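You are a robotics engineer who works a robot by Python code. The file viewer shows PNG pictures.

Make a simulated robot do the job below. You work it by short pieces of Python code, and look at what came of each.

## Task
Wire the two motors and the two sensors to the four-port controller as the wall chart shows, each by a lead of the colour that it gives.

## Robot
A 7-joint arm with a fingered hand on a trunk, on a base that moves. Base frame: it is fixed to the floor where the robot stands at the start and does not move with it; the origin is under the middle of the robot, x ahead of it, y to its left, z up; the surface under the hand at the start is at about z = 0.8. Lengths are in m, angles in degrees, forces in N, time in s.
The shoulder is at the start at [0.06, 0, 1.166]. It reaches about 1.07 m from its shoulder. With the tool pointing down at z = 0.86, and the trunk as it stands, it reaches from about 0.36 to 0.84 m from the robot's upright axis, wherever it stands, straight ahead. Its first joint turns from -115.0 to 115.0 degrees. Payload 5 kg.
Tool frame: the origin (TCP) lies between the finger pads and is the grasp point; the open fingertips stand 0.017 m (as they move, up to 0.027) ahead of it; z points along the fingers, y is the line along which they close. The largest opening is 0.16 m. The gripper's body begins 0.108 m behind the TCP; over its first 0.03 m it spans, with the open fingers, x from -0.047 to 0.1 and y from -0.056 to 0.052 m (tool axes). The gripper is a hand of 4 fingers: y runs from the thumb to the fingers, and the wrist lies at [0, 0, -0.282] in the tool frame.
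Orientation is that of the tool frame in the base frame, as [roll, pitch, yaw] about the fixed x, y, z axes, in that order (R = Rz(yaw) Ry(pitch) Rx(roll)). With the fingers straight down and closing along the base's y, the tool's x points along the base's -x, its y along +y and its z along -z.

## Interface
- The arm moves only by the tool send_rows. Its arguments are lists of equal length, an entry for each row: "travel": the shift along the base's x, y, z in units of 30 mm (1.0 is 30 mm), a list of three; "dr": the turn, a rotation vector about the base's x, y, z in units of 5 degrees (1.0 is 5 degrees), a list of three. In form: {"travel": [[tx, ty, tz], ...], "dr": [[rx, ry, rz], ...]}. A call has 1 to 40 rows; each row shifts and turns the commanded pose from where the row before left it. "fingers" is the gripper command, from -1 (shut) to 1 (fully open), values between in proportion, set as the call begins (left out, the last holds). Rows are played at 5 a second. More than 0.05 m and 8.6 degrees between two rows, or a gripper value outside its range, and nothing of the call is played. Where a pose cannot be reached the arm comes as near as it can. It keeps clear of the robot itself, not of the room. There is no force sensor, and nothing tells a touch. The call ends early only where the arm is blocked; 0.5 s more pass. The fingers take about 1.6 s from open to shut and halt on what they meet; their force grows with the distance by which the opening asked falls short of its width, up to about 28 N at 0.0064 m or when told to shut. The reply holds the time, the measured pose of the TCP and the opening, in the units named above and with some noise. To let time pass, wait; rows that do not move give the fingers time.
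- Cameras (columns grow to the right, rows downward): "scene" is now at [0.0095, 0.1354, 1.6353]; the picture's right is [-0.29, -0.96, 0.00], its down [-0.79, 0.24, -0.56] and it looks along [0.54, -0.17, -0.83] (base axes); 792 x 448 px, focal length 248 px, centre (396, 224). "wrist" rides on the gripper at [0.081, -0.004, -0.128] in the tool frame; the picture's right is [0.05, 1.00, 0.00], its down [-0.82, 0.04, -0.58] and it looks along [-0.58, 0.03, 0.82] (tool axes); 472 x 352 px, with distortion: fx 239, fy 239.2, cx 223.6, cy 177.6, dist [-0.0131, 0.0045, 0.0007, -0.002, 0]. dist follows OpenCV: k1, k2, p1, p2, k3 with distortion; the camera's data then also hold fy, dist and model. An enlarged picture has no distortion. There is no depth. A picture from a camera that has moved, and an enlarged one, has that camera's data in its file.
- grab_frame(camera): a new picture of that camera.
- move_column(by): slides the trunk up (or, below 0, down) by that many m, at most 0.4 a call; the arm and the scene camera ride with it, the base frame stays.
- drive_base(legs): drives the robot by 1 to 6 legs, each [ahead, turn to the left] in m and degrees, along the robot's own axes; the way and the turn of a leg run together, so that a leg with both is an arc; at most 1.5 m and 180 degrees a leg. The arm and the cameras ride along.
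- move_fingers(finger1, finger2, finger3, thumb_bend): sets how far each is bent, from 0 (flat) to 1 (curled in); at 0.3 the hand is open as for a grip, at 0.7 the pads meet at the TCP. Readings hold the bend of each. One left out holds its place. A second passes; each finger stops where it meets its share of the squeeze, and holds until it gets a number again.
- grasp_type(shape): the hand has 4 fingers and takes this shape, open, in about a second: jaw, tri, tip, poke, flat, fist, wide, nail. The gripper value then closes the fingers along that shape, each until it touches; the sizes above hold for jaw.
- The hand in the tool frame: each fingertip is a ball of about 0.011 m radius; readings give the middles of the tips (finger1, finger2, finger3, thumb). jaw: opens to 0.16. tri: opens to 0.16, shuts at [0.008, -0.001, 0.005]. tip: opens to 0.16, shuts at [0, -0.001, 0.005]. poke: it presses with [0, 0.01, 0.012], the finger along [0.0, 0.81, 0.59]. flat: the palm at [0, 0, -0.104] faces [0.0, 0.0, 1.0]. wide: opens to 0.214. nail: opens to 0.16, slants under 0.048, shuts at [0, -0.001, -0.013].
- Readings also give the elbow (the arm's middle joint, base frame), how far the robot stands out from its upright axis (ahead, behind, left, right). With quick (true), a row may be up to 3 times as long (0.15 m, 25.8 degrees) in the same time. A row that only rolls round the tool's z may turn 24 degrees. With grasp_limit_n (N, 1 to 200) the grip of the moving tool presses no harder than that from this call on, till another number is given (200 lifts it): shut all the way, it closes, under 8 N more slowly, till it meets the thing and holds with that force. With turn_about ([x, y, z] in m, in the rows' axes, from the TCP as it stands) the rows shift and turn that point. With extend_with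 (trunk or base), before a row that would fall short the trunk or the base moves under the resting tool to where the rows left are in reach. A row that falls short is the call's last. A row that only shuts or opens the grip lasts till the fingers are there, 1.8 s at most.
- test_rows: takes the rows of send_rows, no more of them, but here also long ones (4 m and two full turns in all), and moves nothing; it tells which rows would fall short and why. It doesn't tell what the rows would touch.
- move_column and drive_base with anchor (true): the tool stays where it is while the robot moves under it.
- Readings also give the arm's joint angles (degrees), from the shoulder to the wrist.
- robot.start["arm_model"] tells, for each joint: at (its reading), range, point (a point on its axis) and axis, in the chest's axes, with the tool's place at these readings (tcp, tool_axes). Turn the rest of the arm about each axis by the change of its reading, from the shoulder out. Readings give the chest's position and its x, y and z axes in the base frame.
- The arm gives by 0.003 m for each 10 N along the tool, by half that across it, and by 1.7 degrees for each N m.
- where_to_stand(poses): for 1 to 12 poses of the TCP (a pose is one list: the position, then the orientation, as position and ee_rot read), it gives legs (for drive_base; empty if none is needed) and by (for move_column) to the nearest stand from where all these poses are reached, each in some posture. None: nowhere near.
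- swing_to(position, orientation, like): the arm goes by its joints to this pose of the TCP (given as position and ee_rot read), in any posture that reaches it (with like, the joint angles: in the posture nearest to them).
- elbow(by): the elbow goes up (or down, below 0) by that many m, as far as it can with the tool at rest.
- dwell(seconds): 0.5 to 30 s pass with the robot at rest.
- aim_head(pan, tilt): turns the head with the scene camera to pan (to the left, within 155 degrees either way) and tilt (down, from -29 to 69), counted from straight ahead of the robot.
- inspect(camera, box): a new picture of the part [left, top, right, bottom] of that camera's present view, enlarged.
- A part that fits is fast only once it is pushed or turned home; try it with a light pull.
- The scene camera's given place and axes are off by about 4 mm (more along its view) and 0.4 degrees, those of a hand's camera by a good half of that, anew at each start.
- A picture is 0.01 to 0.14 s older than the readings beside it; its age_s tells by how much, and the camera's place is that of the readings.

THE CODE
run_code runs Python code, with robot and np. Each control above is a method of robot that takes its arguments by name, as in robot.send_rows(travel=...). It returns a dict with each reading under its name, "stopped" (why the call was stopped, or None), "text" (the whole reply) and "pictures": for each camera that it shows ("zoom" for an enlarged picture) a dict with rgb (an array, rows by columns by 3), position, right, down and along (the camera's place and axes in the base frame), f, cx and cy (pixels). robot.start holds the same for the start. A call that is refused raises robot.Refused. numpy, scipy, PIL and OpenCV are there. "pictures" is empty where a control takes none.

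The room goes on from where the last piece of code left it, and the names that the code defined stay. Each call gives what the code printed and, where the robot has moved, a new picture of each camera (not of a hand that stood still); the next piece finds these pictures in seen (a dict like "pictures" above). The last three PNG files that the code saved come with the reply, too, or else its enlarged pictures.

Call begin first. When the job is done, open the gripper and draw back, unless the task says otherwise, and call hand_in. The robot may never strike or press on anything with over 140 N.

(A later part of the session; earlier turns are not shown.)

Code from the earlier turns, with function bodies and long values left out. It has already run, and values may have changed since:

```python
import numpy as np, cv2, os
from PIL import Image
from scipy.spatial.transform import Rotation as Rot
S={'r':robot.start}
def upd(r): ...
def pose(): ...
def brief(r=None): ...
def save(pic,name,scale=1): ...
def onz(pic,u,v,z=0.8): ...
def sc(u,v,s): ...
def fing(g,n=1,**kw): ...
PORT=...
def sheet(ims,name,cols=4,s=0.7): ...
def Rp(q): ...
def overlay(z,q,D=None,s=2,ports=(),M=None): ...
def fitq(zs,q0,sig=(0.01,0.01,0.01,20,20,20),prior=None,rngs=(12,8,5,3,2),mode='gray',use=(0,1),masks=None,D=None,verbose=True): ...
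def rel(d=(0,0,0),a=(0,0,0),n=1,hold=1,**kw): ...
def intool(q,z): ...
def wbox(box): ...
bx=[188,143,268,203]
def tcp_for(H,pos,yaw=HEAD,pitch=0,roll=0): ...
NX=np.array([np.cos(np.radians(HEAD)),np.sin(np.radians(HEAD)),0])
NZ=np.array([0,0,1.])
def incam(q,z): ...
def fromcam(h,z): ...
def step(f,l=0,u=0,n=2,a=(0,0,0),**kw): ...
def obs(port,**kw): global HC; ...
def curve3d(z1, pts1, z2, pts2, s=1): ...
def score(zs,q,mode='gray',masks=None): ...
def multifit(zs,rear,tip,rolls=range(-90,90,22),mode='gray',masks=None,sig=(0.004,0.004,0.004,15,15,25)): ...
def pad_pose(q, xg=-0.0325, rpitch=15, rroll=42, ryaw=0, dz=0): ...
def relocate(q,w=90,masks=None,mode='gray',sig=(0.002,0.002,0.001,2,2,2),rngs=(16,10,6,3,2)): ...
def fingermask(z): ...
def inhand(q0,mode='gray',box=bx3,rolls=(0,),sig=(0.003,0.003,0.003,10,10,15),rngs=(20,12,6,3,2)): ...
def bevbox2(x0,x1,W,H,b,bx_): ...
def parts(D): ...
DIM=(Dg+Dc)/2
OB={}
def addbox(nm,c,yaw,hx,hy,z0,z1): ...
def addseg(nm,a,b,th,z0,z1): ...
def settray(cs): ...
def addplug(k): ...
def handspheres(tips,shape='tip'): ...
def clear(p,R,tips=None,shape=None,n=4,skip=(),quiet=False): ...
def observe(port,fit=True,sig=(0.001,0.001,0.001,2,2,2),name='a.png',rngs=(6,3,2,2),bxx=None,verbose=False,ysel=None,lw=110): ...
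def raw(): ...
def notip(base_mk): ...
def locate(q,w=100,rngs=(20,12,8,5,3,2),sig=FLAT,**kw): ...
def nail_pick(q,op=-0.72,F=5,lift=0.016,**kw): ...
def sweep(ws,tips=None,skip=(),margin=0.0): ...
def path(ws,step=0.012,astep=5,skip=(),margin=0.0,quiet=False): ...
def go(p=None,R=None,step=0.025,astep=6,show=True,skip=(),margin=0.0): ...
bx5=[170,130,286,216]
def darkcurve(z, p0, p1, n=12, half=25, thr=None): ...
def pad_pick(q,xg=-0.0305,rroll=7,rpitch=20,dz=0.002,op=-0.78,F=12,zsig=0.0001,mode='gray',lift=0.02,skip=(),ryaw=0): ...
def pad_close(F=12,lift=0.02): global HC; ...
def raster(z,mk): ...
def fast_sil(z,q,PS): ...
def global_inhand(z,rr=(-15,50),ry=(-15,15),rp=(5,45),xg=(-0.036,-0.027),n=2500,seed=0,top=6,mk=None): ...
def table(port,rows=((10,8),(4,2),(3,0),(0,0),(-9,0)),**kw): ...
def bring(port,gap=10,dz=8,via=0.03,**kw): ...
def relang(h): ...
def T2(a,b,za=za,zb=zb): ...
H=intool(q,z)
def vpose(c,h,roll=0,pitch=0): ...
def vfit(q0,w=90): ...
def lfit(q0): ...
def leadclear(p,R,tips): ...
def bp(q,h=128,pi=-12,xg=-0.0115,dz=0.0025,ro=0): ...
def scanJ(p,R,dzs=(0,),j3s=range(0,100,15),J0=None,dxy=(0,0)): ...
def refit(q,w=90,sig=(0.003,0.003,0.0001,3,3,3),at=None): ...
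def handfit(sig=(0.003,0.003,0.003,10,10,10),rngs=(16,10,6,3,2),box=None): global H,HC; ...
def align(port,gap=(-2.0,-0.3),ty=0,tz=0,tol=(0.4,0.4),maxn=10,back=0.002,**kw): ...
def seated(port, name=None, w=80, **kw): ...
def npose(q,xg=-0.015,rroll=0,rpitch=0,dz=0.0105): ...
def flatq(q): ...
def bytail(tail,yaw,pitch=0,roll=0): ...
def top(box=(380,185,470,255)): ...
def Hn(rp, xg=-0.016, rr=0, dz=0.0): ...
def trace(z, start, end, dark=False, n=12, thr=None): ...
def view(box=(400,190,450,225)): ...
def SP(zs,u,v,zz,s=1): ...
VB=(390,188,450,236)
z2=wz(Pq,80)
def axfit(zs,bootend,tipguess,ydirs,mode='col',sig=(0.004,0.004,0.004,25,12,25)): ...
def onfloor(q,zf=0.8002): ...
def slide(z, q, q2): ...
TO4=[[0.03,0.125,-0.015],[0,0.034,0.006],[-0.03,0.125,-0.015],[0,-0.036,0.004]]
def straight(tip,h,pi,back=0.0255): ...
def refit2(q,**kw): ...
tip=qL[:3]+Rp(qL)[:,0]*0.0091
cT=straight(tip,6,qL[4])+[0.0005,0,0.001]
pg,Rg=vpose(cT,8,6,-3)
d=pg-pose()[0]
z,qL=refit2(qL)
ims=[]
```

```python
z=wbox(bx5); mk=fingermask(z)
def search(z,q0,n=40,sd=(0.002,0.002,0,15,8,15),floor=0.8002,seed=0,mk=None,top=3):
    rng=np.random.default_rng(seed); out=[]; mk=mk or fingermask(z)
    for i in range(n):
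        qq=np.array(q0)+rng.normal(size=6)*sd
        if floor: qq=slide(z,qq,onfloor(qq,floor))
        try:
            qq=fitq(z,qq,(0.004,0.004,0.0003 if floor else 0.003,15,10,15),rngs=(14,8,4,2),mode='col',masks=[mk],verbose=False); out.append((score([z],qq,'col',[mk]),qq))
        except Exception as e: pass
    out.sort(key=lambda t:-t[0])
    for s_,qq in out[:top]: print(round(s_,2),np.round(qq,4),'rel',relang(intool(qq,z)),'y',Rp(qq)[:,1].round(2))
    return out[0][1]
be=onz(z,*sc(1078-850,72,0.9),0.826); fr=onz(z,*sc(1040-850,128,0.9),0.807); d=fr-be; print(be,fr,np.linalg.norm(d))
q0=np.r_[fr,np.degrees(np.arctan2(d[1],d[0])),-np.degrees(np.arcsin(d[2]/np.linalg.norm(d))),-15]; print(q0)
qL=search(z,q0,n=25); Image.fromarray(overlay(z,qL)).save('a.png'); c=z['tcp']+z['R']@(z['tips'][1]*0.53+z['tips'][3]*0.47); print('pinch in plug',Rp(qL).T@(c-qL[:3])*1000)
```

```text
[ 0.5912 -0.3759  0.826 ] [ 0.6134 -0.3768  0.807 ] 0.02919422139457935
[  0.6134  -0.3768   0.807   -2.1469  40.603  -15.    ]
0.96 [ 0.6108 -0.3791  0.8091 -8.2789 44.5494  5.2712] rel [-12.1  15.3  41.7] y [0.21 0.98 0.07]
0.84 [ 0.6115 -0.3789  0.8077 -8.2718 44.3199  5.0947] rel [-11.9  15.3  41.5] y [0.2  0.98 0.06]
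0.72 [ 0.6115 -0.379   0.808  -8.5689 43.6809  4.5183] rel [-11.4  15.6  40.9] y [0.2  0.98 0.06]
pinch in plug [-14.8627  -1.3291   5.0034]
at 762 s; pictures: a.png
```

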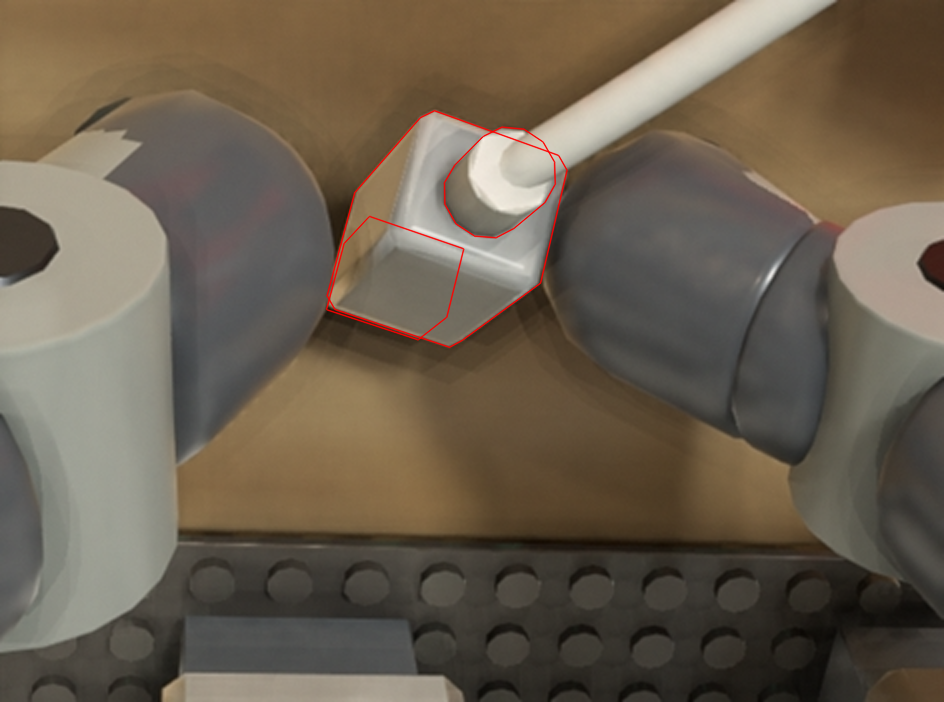

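```python
p,R=pose(); rel([-0.0042,0.0,-0.0013],[0,0,-4],n=3)
z=wbox(bx5); qL=search(z,qL,n=6,sd=(0.001,0.001,0,4,3,4),top=1); c=z['tcp']+z['R']@(z['tips'][1]*0.53+z['tips'][3]*0.47); print('pinch in plug',Rp(qL).T@(c-qL[:3])*1000); clear(*pose())
Image.fromarray(overlay(z,qL)).save('a.png')
```

```text
0.94 [  0.6116  -0.3802   0.8086 -12.4003  48.0505  -1.2224] rel [-6.9 15.  45.3] y [ 0.2   0.98 -0.01]
pinch in plug [-18.7135  -1.0599  -1.771 ]
[(3.3, 'ctrl', 'f3_0'), (3.4, 'table', 'thumbnail'), (10.2, 'plugA', 'f3_0'), (12.4, 'red', 'f1_0')]
at 763 s; pictures: scene, wrist, a.png
```

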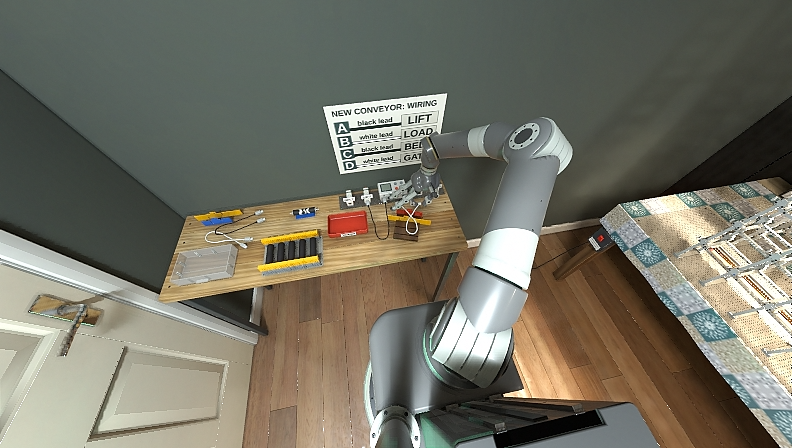

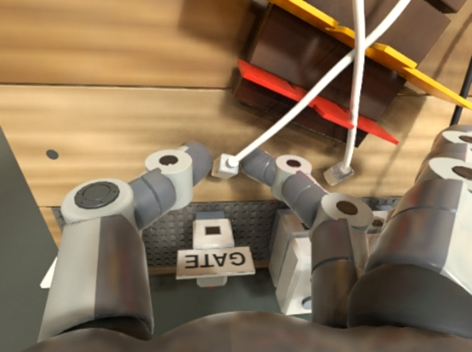

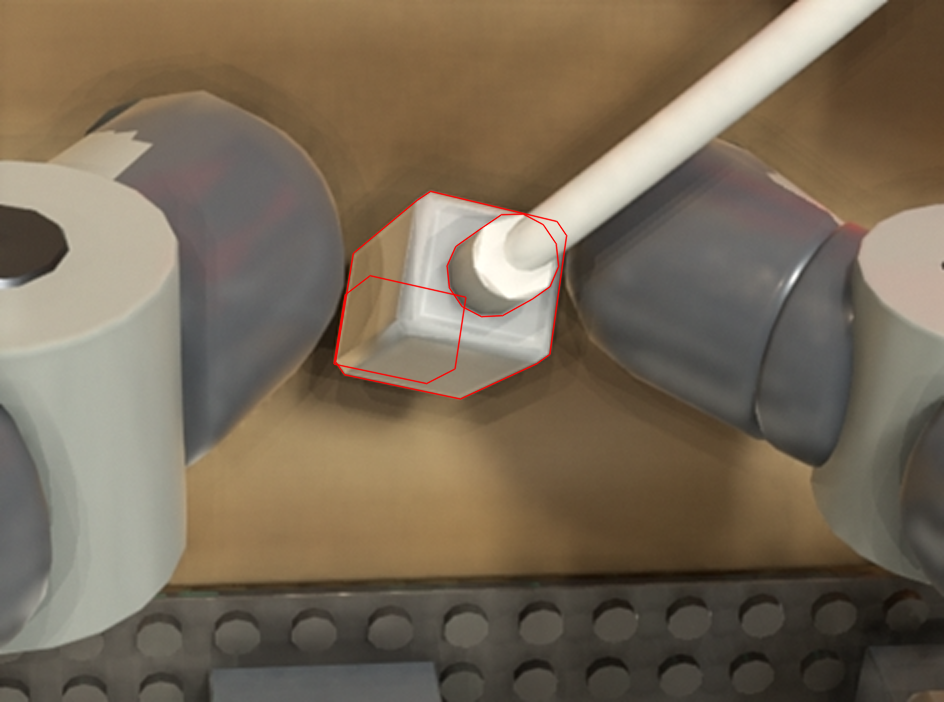

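```python
rel([0.0024,-0.002,-0.0018],n=2)
z=wbox(bx5); qL=search(z,qL,n=6,sd=(0.001,0.001,0,4,3,4),top=1); c=z['tcp']+z['R']@(z['tips'][1]*0.53+z['tips'][3]*0.47); pc=Rp(qL).T@(c-qL[:3])*1000; print('pinch in plug',pc); ims=[overlay(z,qL,s=1)]; HC=incam(qL,z)
if -18.5<pc[0]<-11 and abs(pc[2])<3:
    fing(-1,2,grasp_limit_n=5); ims.append(wbox(bx5)['rgb']); fing(-1,1,grasp_limit_n=10)
    rel([0,0,0.012],n=3); upd(robot.move_fingers(finger1=0,finger3=0))
    z=wbox(bx); q=search(z,fromcam(HC,z),n=15,sd=(0.001,0.001,0.001,8,4,6),floor=None); HC=incam(q,z); z,q=handfit(box=bx,rngs=(4,2)); ims.append(overlay(z,q,s=1))
sheet(ims,'a.png',3,0.9)
```

```text
0.97 [  0.6103  -0.3781   0.8083 -10.5457  46.4589  -0.4459] rel [-6.1 14.1 43.5] y [ 0.18  0.98 -0.01]
pinch in plug [-14.8524  -2.9586   1.3436]
g -1 w 0.0114 bend [0.09, 0.68, 0.1, 0.67] tips [[0.03, 0.1159, -0.0069], [0.0003, 0.0153, 0.0057], [-0.0304, 0.1156, -0.0068], [0.0004, -0.0176, 0.0039]]
g -1 w 0.0092 bend [0.16, 0.68, 0.24, 0.68] tips [[0.0297, 0.1073, -0.002], [0.0003, 0.0153, 0.0057], [-0.0299, 0.0977, 0.0031], [-0.0006, -0.0159, 0.0041]]
0.96 [ 0.6104 -0.3796  0.821  -4.2734 44.9419  0.5506] rel [-2.   9.8 41.6] y [0.08 1.   0.01]
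0.96 [ 0.6104 -0.3796  0.821  -4.2544 44.9615  0.5295] rel [-2.   9.8 41.7] y [0.08 1.   0.01]
0.96 [ 0.6102 -0.3797  0.8213 -4.2622 45.1025  0.5201] rel [-2.   9.8 41.8] y [0.08 1.   0.01]
score 0.97 q [ 0.6106 -0.3796  0.8207 -4.198  44.8378  0.6355] rel [-2.   9.7 41.5] pinch in plug [-15.6  -0.6   1.7] dep 175.0
at 768 s; pictures: scene, wrist, a.png
```

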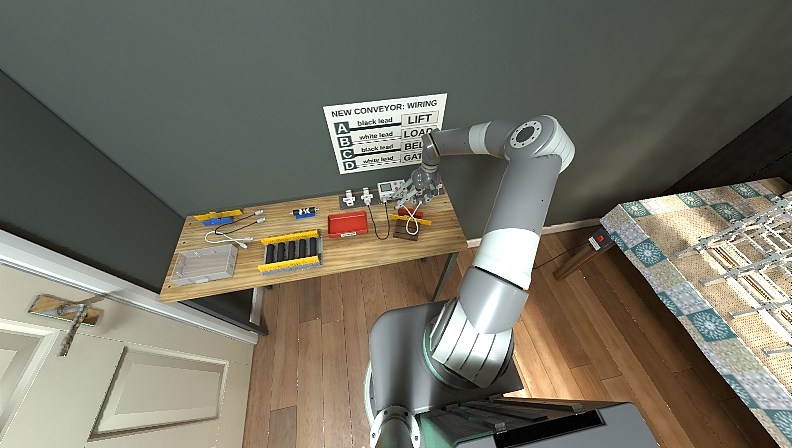

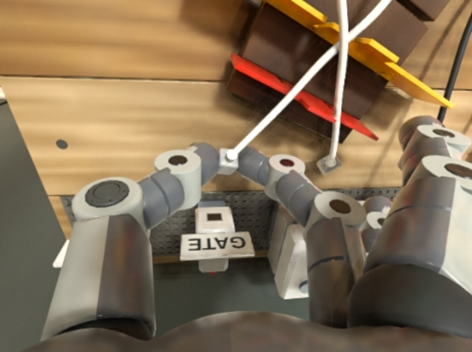

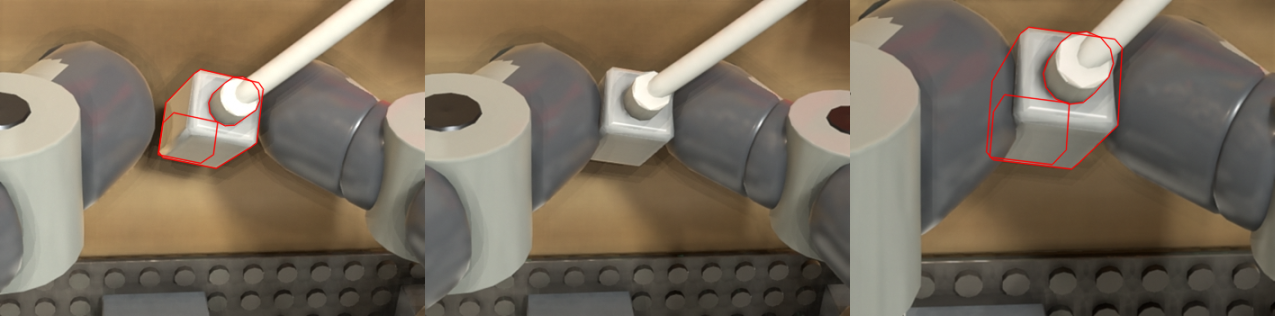

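```python
upd(robot.move_fingers(finger1=0,finger3=0)); print(S['r']['fingertips'])
for y in (-0.40,-0.44,-0.47):
  for x in (0.585,0.595):
    for h,ro in ((4,5),(8,6)):
        pg,Rg=vpose([x,y,0.8185],h,ro,-12); print(y,x,h,ro,end=' '); clear(pg,Rg,n=3)
table('LOAD',rows=((6,3),(0,0),(-9,0)))
```

```text
[[0.0301, 0.123, -0.0141], [0.0003, 0.0153, 0.0057], [-0.0296, 0.1251, -0.015], [-0.0006, -0.0159, 0.0041]]
-0.4 0.585 4 5 [(1.4, 'table', 'thumbnail'), (8.8, 'ctrl', 'f3_1'), (9.0, 'red', 'f1_0')]
-0.4 0.585 8 6 [(1.1, 'table', 'thumbnail'), (9.2, 'yeltab', 'f1_0'), (12.1, 'yel', 'f1_0')]
-0.4 0.595 4 5 [(-0.8, 'ctrl', 'f3_1'), (1.4, 'table', 'thumbnail'), (6.0, 'red', 'f1_0')]
-0.4 0.595 8 6 [(1.1, 'table', 'thumbnail'), (5.6, 'ctrl', 'f3_1'), (9.5, 'red', 'f1_0')]
-0.44 0.585 4 5 [(-5.0, 'redtab', 'f1_0'), (1.4, 'table', 'thumbnail'), (6.0, 'red', 'f1_0')]
-0.44 0.585 8 6 [(-0.6, 'redtab', 'f1_0'), (1.1, 'table', 'thumbnail'), (9.1, 'red', 'f1_0')]
-0.44 0.595 4 5 [(-2.5, 'redtab', 'f1_0'), (1.4, 'table', 'thumbnail'), (2.0, 'ctrl', 'f3_drum1')]
-0.44 0.595 8 6 [(-3.0, 'redtab', 'f1_0'), (1.1, 'table', 'thumbnail'), (8.0, 'red', 'f1_0')]
-0.47 0.585 4 5 [(1.4, 'table', 'thumbnail'), (4.9, 'redtab', 'f1_0'), (6.6, 'red', 'f1_0')]
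-0.47 0.585 8 6 [(1.1, 'table', 'thumbnail'), (8.0, 'red', 'f1_0'), (9.5, 'redtab', 'f1_0')]
-0.47 0.595 4 5 [(1.4, 'table', 'thumbnail'), (4.8, 'GATElab', 'f3_1'), (7.5, 'GATE', 'f3_drum1')]
-0.47 0.595 8 6 [(1.1, 'table', 'thumbnail'), (8.6, 'redtab', 'f1_0'), (9.6, 'red', 'f1_0')]
6 3 [(-4.9, 'red', 'f1_0'), (3.9, 'redtab', 'f1_0'), (4.0, 'block', 'f1_0'), (15.7, 'LOAD', 'thumb0')]
0 0 [(-0.3, 'red', 'f1_0'), (1.0, 'block', 'f1_0'), (6.2, 'redtab', 'f1_0'), (9.8, 'LOAD', 'thumb0')]
-9 0 [(0.9, 'LOAD', 'thumb0'), (1.8, 'block', 'f1_0'), (4.9, 'red', 'f1_drum1'), (6.9, 'LOADlab', 'thumb0')]
at 769 s; pictures: scene, wrist
```

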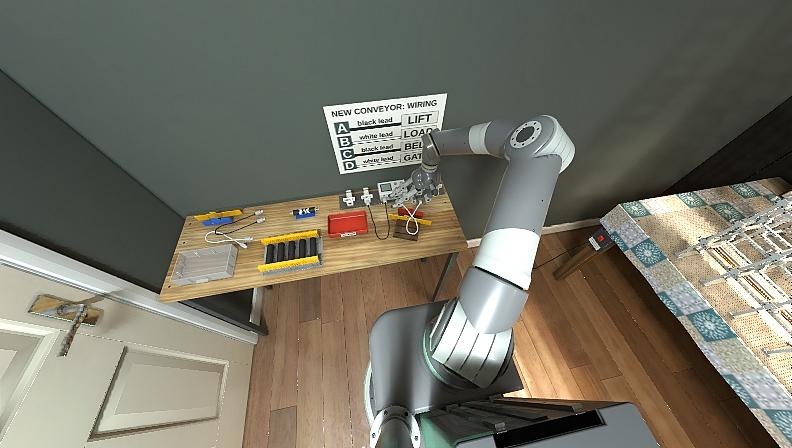

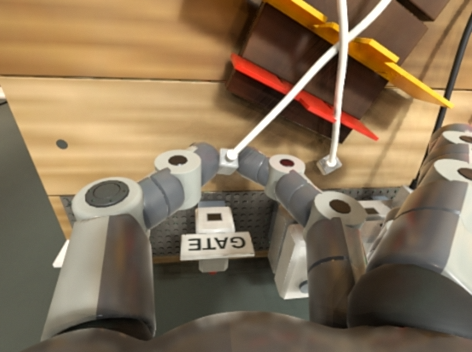

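```python
pg,Rg=vpose([0.598,-0.40,0.848],8,6,-3); p2,R2=vpose([0.598,-0.468,0.846],8,6,-3)
path([(pg,Rg),(p2,R2)],step=0.008); rel(); ims=[view(VB)]
z,q=handfit(box=bx,rngs=(6,4,2)); dzc=q[2]-onfloor(q)[2]; print('above floor',dzc)
rel([0,0,-dzc+0.001],n=5); fing(-1,1,grasp_limit_n=5); upd(robot.move_fingers(finger1=0,finger3=0))
z,q=handfit(box=bx,rngs=(6,4,2)); print('above floor',q[2]-onfloor(q)[2]); clear(*pose()); ims.append(overlay(z,q,s=1)); sheet(ims,'a.png',2,1)
```

```text
t 772.0 pos [0.5992, -0.4687, 0.8515] rot [173.9, -2.8, -172.1] w 0.1303 stop None J [46.7, 63.7, 46.0, 83.1, -62.5, 67.8, -104.1] elbow [0.2859, -0.5595, 1.3334]
score 0.91 q [ 0.6083 -0.4678  0.8336 -0.5144 44.6674  0.2016] rel [-1.7  9.8 41.5] pinch in plug [-15.8   0.3   2.5] dep 174.8
above floor 0.025413850584289688
g -1 w 0.0099 bend [0.08, 0.68, 0.07, 0.68] tips [[0.0305, 0.1185, -0.0082], [0.0003, 0.0153, 0.0057], [-0.03, 0.1173, -0.0087], [0.0002, -0.017, 0.0045]]
score 0.89 q [ 0.6069 -0.4666  0.809   0.2436 45.0421  0.8299] rel [-1.9  9.2 41.8] pinch in plug [-13.1  -1.1   2.7] dep 174.5
above floor 0.0007109971736362075
[(2.1, 'table', 'thumbnail'), (5.6, 'redtab', 'f1_0'), (5.7, 'red', 'f1_0'), (15.7, 'GATElab', 'f3_1')]
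at 776 s; pictures: scene, wrist, a.png
```

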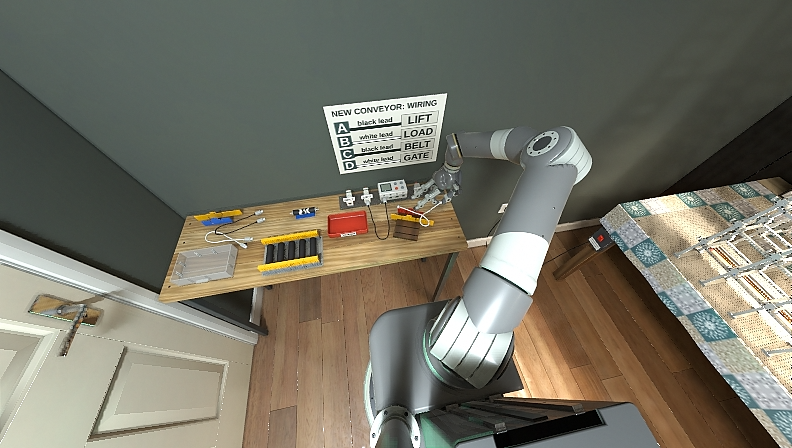

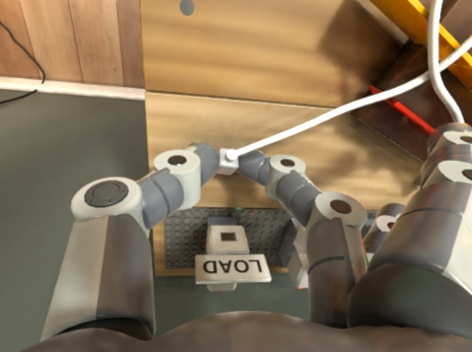

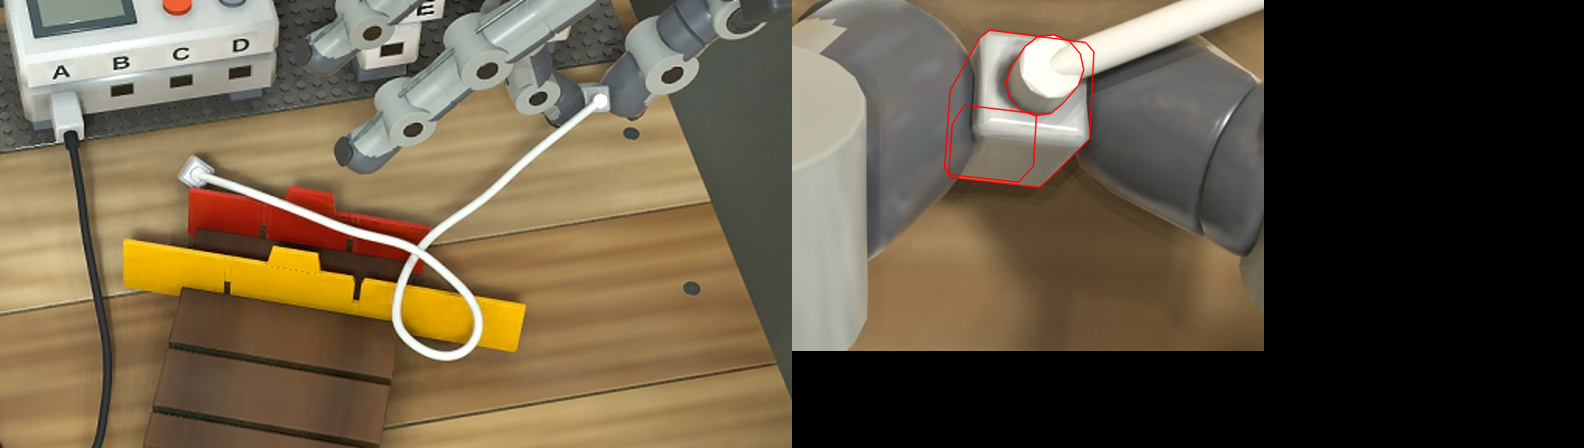

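```python
p,R=pose(); c=p+R@np.array([0,-0.0003,0.0051]); print(c)
for pi,h in ((-12,8),(-21,10),(-21,12)):
    pg,Rg=vpose(c,h,6,pi); clear(pg,Rg)
ims=[]
for pi,h in ((-12,9),(-21,11)):
    pg,Rg=vpose(c-[0,0,0.0012],h,5,pi); d=pg-pose()[0]; a=Rot.from_matrix(Rg@pose()[1].T).as_rotvec(degrees=True); rel(d,a,n=4)
    z,q=handfit(box=bx,rngs=(12,8,4,2),sig=(0.003,0.003,0.003,6,12,6)); ims.append(overlay(z,q,s=1)); brief()
ims.append(top((395,200,415,215))); sheet(ims,'a.png',3,0.8)
```

```text
[ 0.5998 -0.4682  0.8201]
[(2.4, 'table', 'thumbnail'), (5.7, 'GATElab', 'f3_1'), (8.3, 'redtab', 'f1_0'), (9.2, 'GATE', 'f3_drum1')]
[(-19.4, 'wall', 'wrist'), (-2.7, 'GATElab', 'f3_1'), (3.1, 'table', 'thumbnail'), (4.9, 'GATE', 'f3_drum1')]
[(-20.1, 'wall', 'wrist'), (-0.5, 'GATElab', 'f3_drum2'), (3.1, 'table', 'thumbnail'), (8.3, 'GATE', 'f3_1')]
score 0.91 q [ 0.6061 -0.4675  0.8086  0.4336 49.5578 -0.9574] rel [-1.6  8.6 37.4] pinch in plug [-15.   -0.1   1.4] dep 173.4
t 777.0 pos [0.5987, -0.4682, 0.8258] rot [175.0, -12.0, -171.0] w 0.1294 stop None J [38.7, 68.8, 40.6, 71.8, -63.7, 80.1, -111.7] elbow [0.3211, -0.5268, 1.2988]
score 0.94 q [ 0.6085 -0.4668  0.8107  4.027  51.9909 -1.0944] rel [-0.   7.  30.9] pinch in plug [-11.5  -0.2  -0.2] dep 171.6
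t 778.5 pos [0.6032, -0.4682, 0.824] rot [174.8, -20.9, -168.9] w 0.1285 stop None J [30.7, 73.9, 35.3, 57.3, -65.8, 96.4, -123.9] elbow [0.3502, -0.4876, 1.2621]
at 778 s; pictures: scene, wrist, a.png
```

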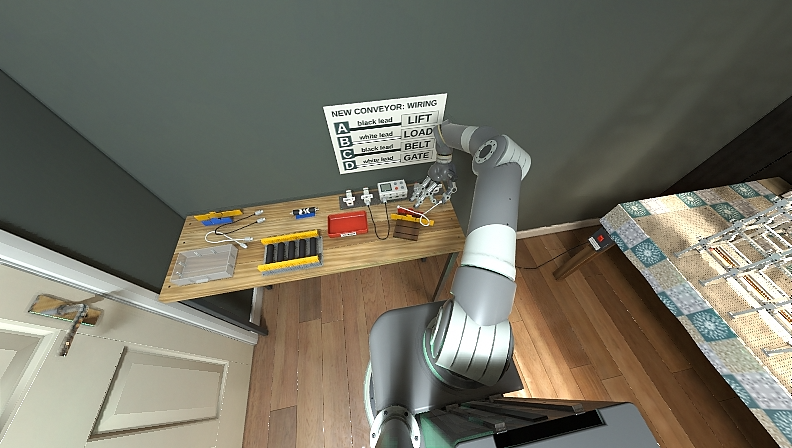

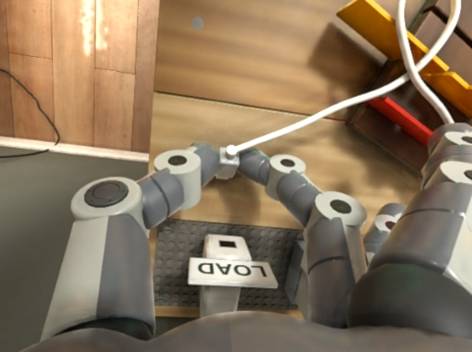

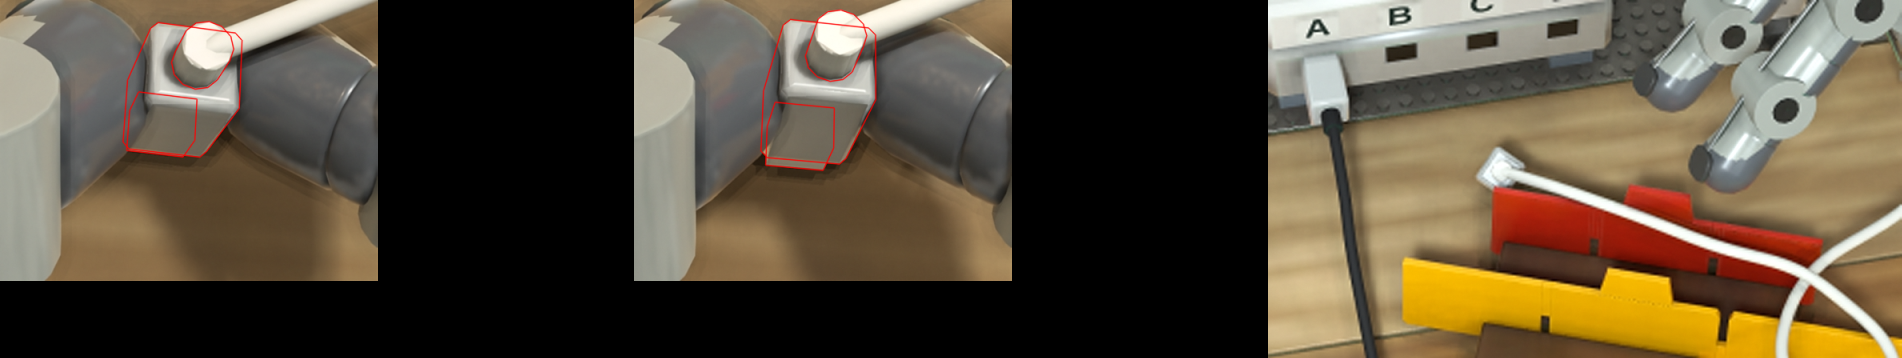

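```python
p,R=pose(); c=p+R@np.array([0,-0.0003,0.0051])
pg,Rg=vpose(c+[0,0,0.022],8,5,10); d=pg-p; a=Rot.from_matrix(Rg@R.T).as_rotvec(degrees=True); rel(d,a,n=8); brief()
fing(-1,1,grasp_limit_n=15); upd(robot.move_fingers(finger1=0,finger3=0)); upd(robot.move_fingers(finger1=0,finger3=0))
z,q=handfit(box=bx,rngs=(8,4,2)); Image.fromarray(overlay(z,q,M=S['M'][0])).save('a.png'); print(S['r']['fingertips'],OB['wall'])
table('LOAD',rows=((10,8),(6,3),(3,0),(0,0),(-5,0),(-9,0)))
```

```text
t 780.5 pos [0.6, -0.4675, 0.8463] rot [175.1, 9.9, -172.3] w 0.1284 stop None J [53.8, 60.4, 47.9, 96.3, -64.9, 46.5, -91.2] elbow [0.2458, -0.5866, 1.3566]
g -1 w 0.009 bend [0.1, 0.68, 0.12, 0.68] tips [[0.0304, 0.1167, -0.0076], [-0.0002, 0.0155, 0.006], [-0.03, 0.1133, -0.0067], [0.0, -0.0164, 0.004]]
score 0.78 q [ 0.6128 -0.4668  0.834   3.0931 22.6844 -1.3061] rel [ 3.7  6.9 32.1] pinch in plug [-14.7   0.4   2.4] dep 174.2
[[0.0298, 0.1222, -0.0129], [-0.0002, 0.0155, 0.006], [-0.0301, 0.1229, -0.0143], [-0.0005, -0.0166, 0.0032]] (array([0.822, 0.05 , 1.25 ]), array([[ 0.9977, -0.0677,  0.    ],
       [ 0.0677,  0.9977,  0.    ],
       [ 0.    ,  0.    ,  1.    ]]), array([0.1 , 1.5 , 1.25]))
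10 8 [(3.1, 'redtab', 'f1_0'), (7.9, 'red', 'f1_0'), (19.9, 'LOAD', 'thumb0'), (22.2, 'LOADlab', 'thumb0')]
6 3 [(4.3, 'redtab', 'f1_0'), (6.6, 'red', 'f1_0'), (16.0, 'LOAD', 'thumb0'), (19.5, 'LOADlab', 'thumb0')]
3 0 [(6.4, 'redtab', 'f1_0'), (7.3, 'red', 'f1_0'), (13.0, 'LOAD', 'thumb0'), (17.0, 'ctrl', 'f3_0')]
0 0 [(8.7, 'redtab', 'f1_0'), (9.9, 'red', 'f1_0'), (10.0, 'LOAD', 'thumb0'), (14.3, 'ctrl', 'f3_0')]
-5 0 [(5.1, 'LOAD', 'thumb0'), (10.0, 'ctrl', 'f3_0'), (10.7, 'LOADlab', 'thumb0'), (12.9, 'redtab', 'f1_0')]
-9 0 [(1.2, 'LOAD', 'thumb0'), (6.7, 'ctrl', 'f3_0'), (7.1, 'LOADlab', 'thumb0'), (16.1, 'GATElab', 'f3_0')]
at 783 s; pictures: scene, wrist, a.png
```

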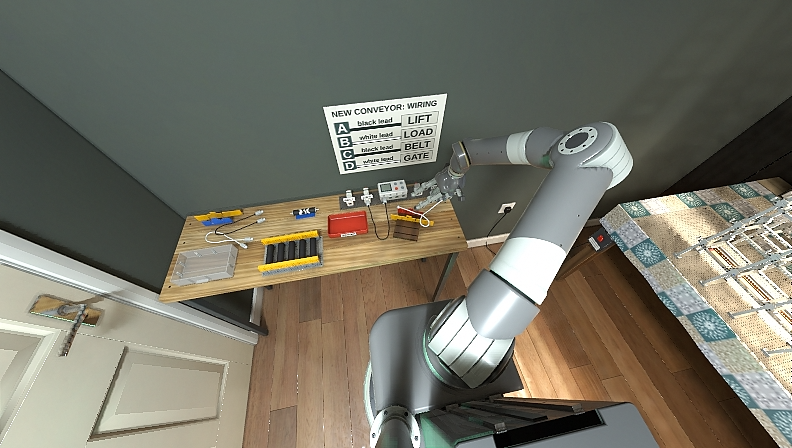

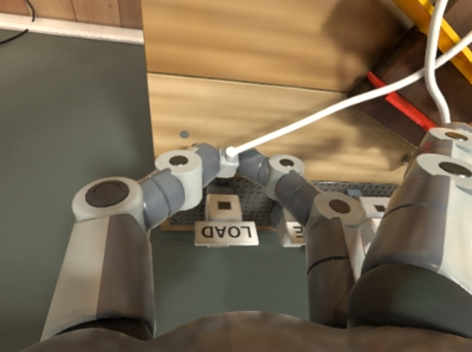

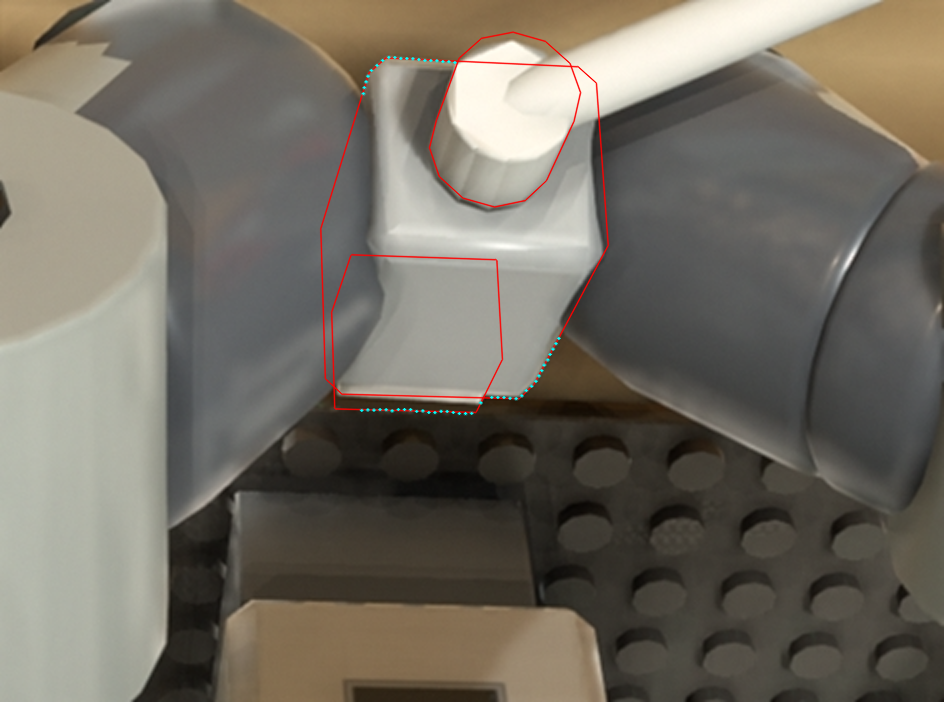

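```python
p,R=tcp_for(H,PORT['LOAD']-NX*0.022+NZ*0.008); path([(p,R)],step=0.006,astep=3); rel()
z=wbox(bx); q=search(z,fromcam(HC,z),n=20,sd=(0.0007,0.0007,0.0007,2,3,3),floor=None,top=5); HC=incam(q,z); H=intool(q,z)
Image.fromarray(overlay(z,q)).save('a.png'); save(z,'b.png',2)
```

```text
t 785.1 pos [0.6118, -0.4622, 0.8503] rot [175.7, 32.5, -171.5] w 0.1259 stop None J [41.8, 47.4, 21.6, 111.8, -72.9, -7.5, -49.2] elbow [0.2548, -0.5153, 1.4226]
0.81 [ 0.6285 -0.4586  0.8436  4.8264  1.7094  1.0711] rel [ 2.4  6.2 33.9] y [-0.08  1.    0.02]
0.75 [ 0.6298 -0.4581  0.843   3.4355  1.4364  1.1316] rel [ 2.3  7.6 33.5] y [-0.06  1.    0.02]
0.75 [ 0.63   -0.458   0.8429  3.4789  1.3678  1.2162] rel [ 2.3  7.5 33.5] y [-0.06  1.    0.02]
0.74 [ 0.6283 -0.4582  0.8437  6.0767  1.707   1.4487] rel [ 2.   4.9 34. ] y [-0.11  0.99  0.03]
0.73 [ 0.6279 -0.4583  0.8439  5.9654  1.8403  1.2676] rel [ 2.2  5.1 34.1] y [-0.1   0.99  0.02]
at 786 s; pictures: scene, wrist, a.png, b.png
```

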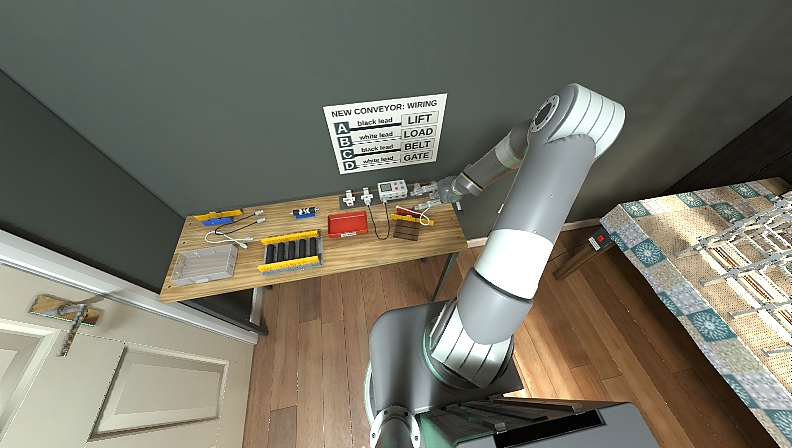

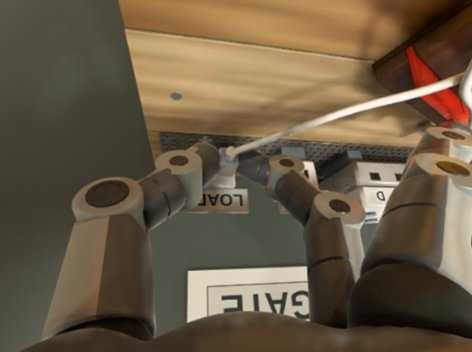

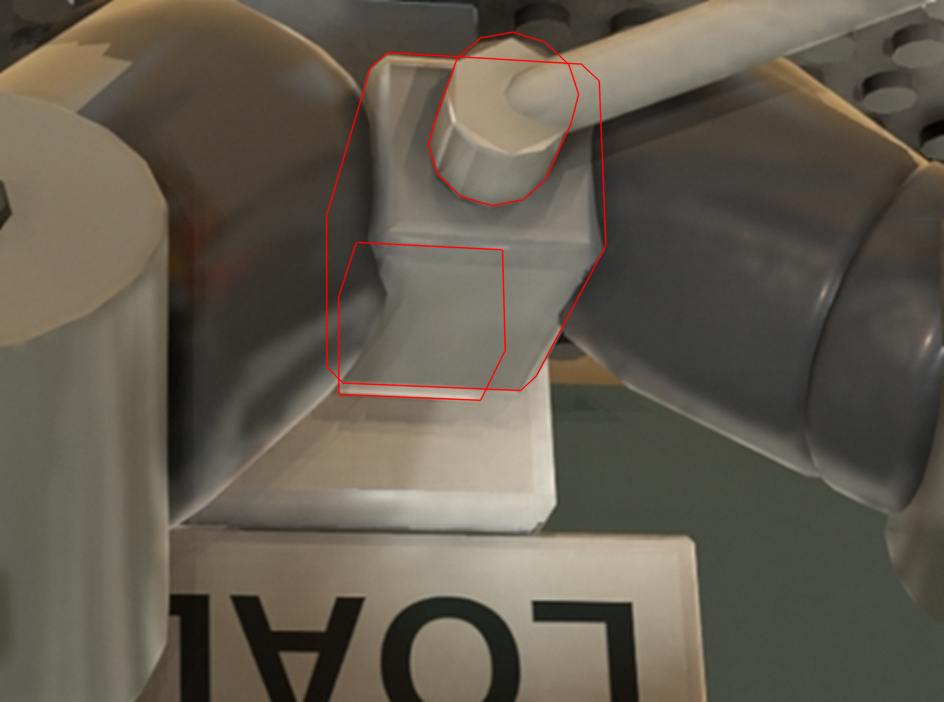

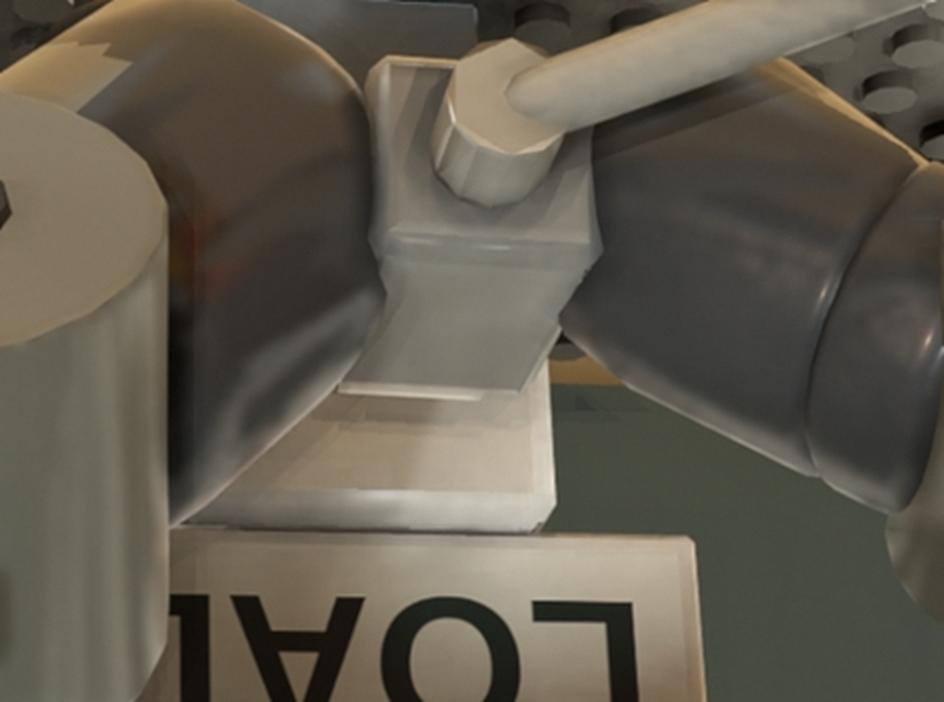

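```python
rel([-0.004,0,0.03],n=3); upd(robot.move_column(by=-0.2,anchor=True)); brief()
MK=fingermask; OPT=dict(bxx=bx,lw=110,sig=(0.0002,0.0003,0.0002,0.7,0.4,0.7))
p,R=tcp_for(H,PORT['LOAD']-NX*0.018+NZ*0.004); path([(p+NZ*0.012,R),(p,R)],step=0.006,astep=3); rel()
o=obs('LOAD',**OPT); Image.fromarray(S['ov']).save('a.png'); save(S['zl'],'b.png',1.5)
```

```text
t 790.5 pos [0.6057, -0.4631, 0.8794] rot [175.9, 32.5, -171.3] w 0.1259 stop None J [20.2, 18.8, -4.2, 111.3, -127.0, -35.0, 33.3] elbow [0.1572, -0.3854, 1.3409]
t 792.2 pos [0.6171, -0.4631, 0.8442] rot [177.1, 34.0, -171.5] w 0.1259 stop None J [22.3, 22.3, -0.9, 113.0, -121.0, -27.5, 22.9] elbow [0.1769, -0.3925, 1.3297]
tip [-8.16 -0.72  3.55] rigid [-8.19 -0.65  3.46] ypr [-0.2 -0.2  0.1] moved 0.09 dep 174.2 fix [-1.   0.6  0.2] ncc 0.93
at 793 s; pictures: scene, wrist, a.png, b.png
```

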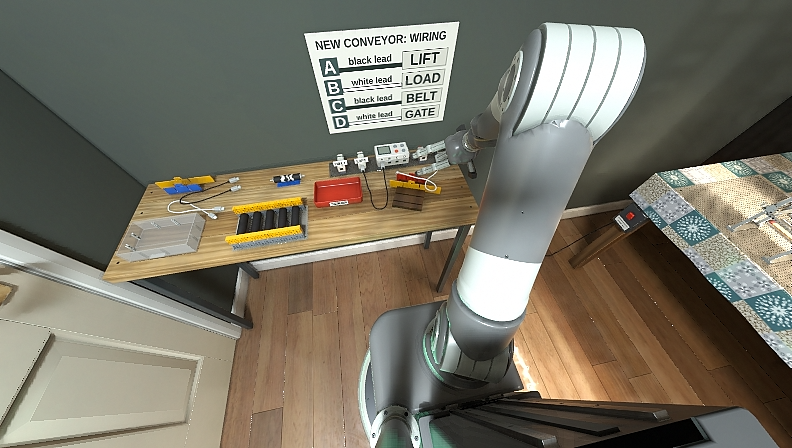

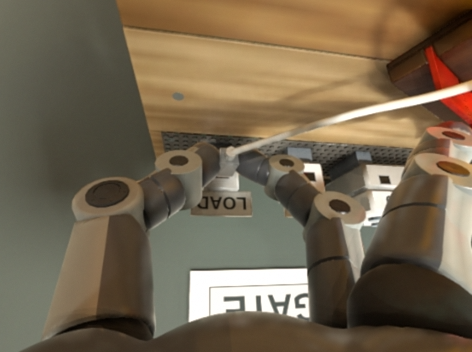

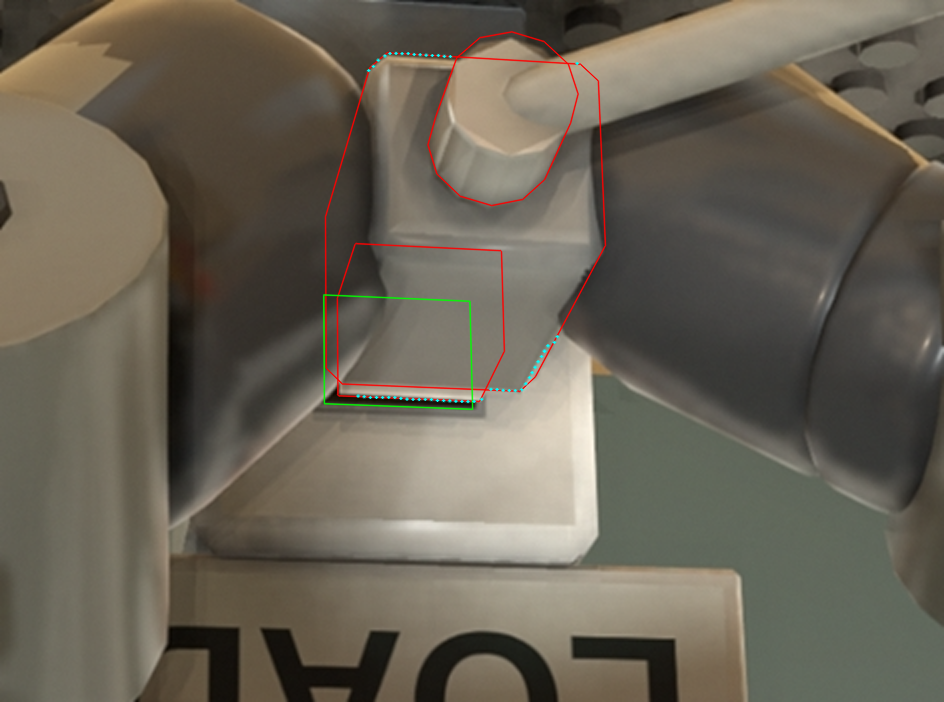

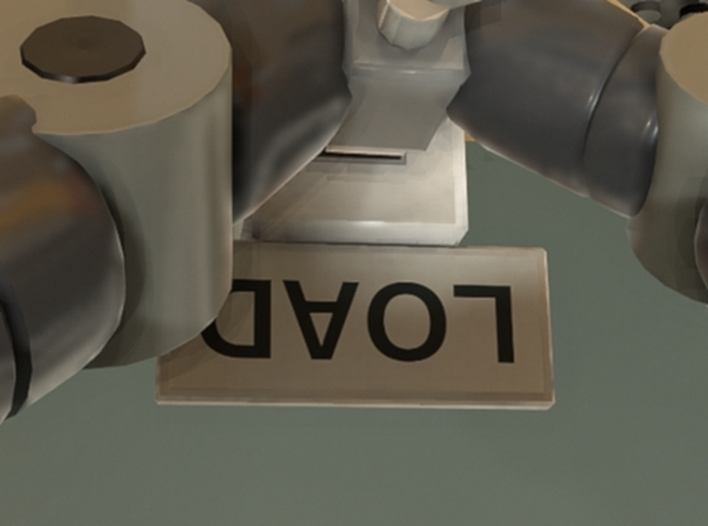

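```python
OPT['ysel']=(-0.011,0.03)
o,ok=align('LOAD',gap=(-2.5,-0.8),**OPT); print(ok); Image.fromarray(S['ov']).save('a.png'); brief()
```

```text
tip [-7.82 -1.02  3.46] rigid [-7.86 -0.68  3.48] ypr [-0.5 -0.1 -0. ] moved 0.3 dep 174.2 fix [-0.7  0.6  0.1] ncc 0.99
tip [-1.69  0.3   0.35] rigid [-1.64 -0.17  0.34] ypr [-0.  -0.1 -0.1] moved 0.4 dep 174.2 fix [1.5 1.  0.9] ncc 0.99
True
t 793.6 pos [0.6231, -0.4612, 0.8418] rot [177.1, 34.0, -171.6] w 0.1259 stop None J [21.9, 23.2, -0.9, 112.1, -121.1, -27.3, 23.3] elbow [0.1824, -0.3941, 1.3294]
at 794 s; pictures: scene, wrist, a.png
```

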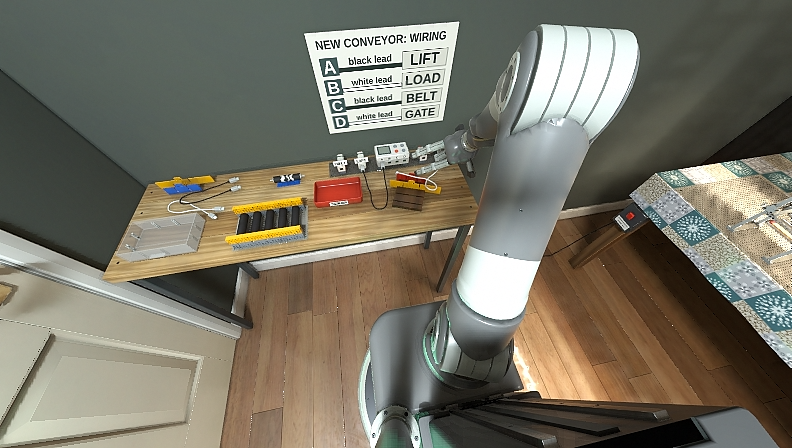

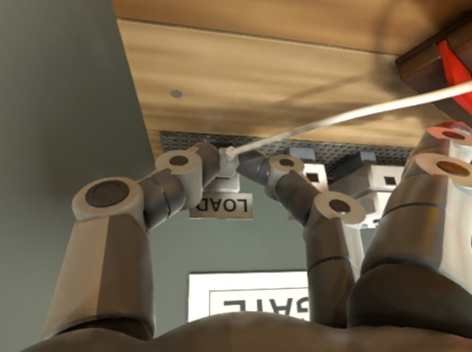

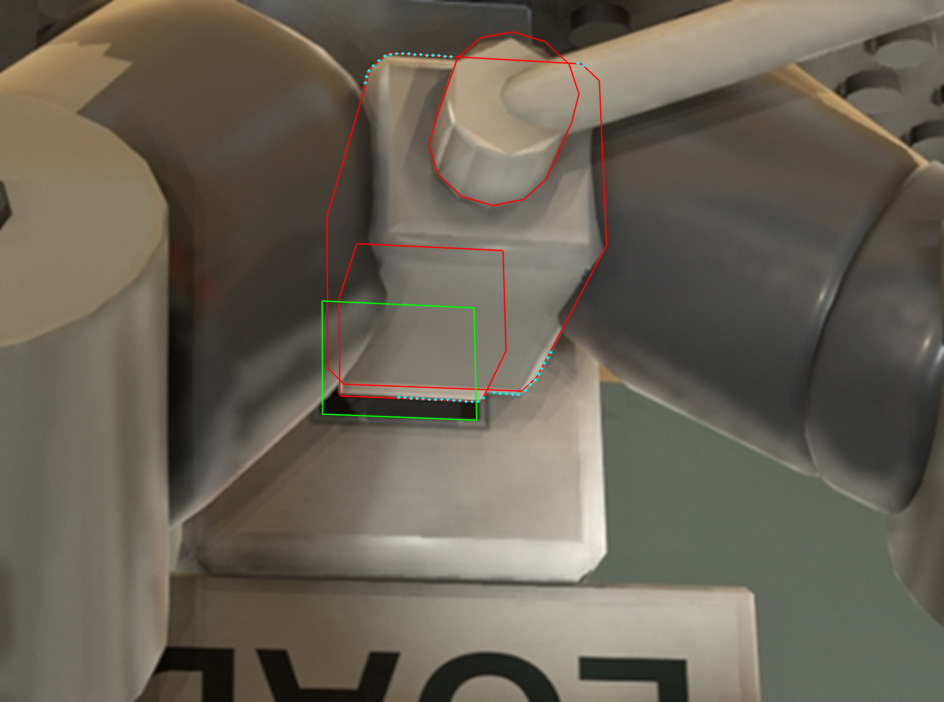

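```python
ims=[]
step(3,-0.4,-0.2); MK=notip(fingermask); o=obs('LOAD',**OPT); ims.append(S['ov'][:,200:750])
step(3); o=obs('LOAD',**OPT); ims.append(S['ov'][:,200:750]); sheet(ims,'a.png',2,0.9)
```

```text
tip [0.97 0.3  2.05] rigid [0.92 0.31 1.86] ypr [ 0.1 -0.3  0.1] moved 0.19 dep 174.2 fix [ 0.1 -0.4  0.5] ncc 0.99
tip [1.99 0.14 1.89] rigid [ 2.04 -0.02  1.95] ypr [ 0.2 -0.2  0.1] moved 0.19 dep 174.2 fix [-1.  -1.2  0.3] ncc 0.99
at 795 s; pictures: scene, wrist, a.png
```

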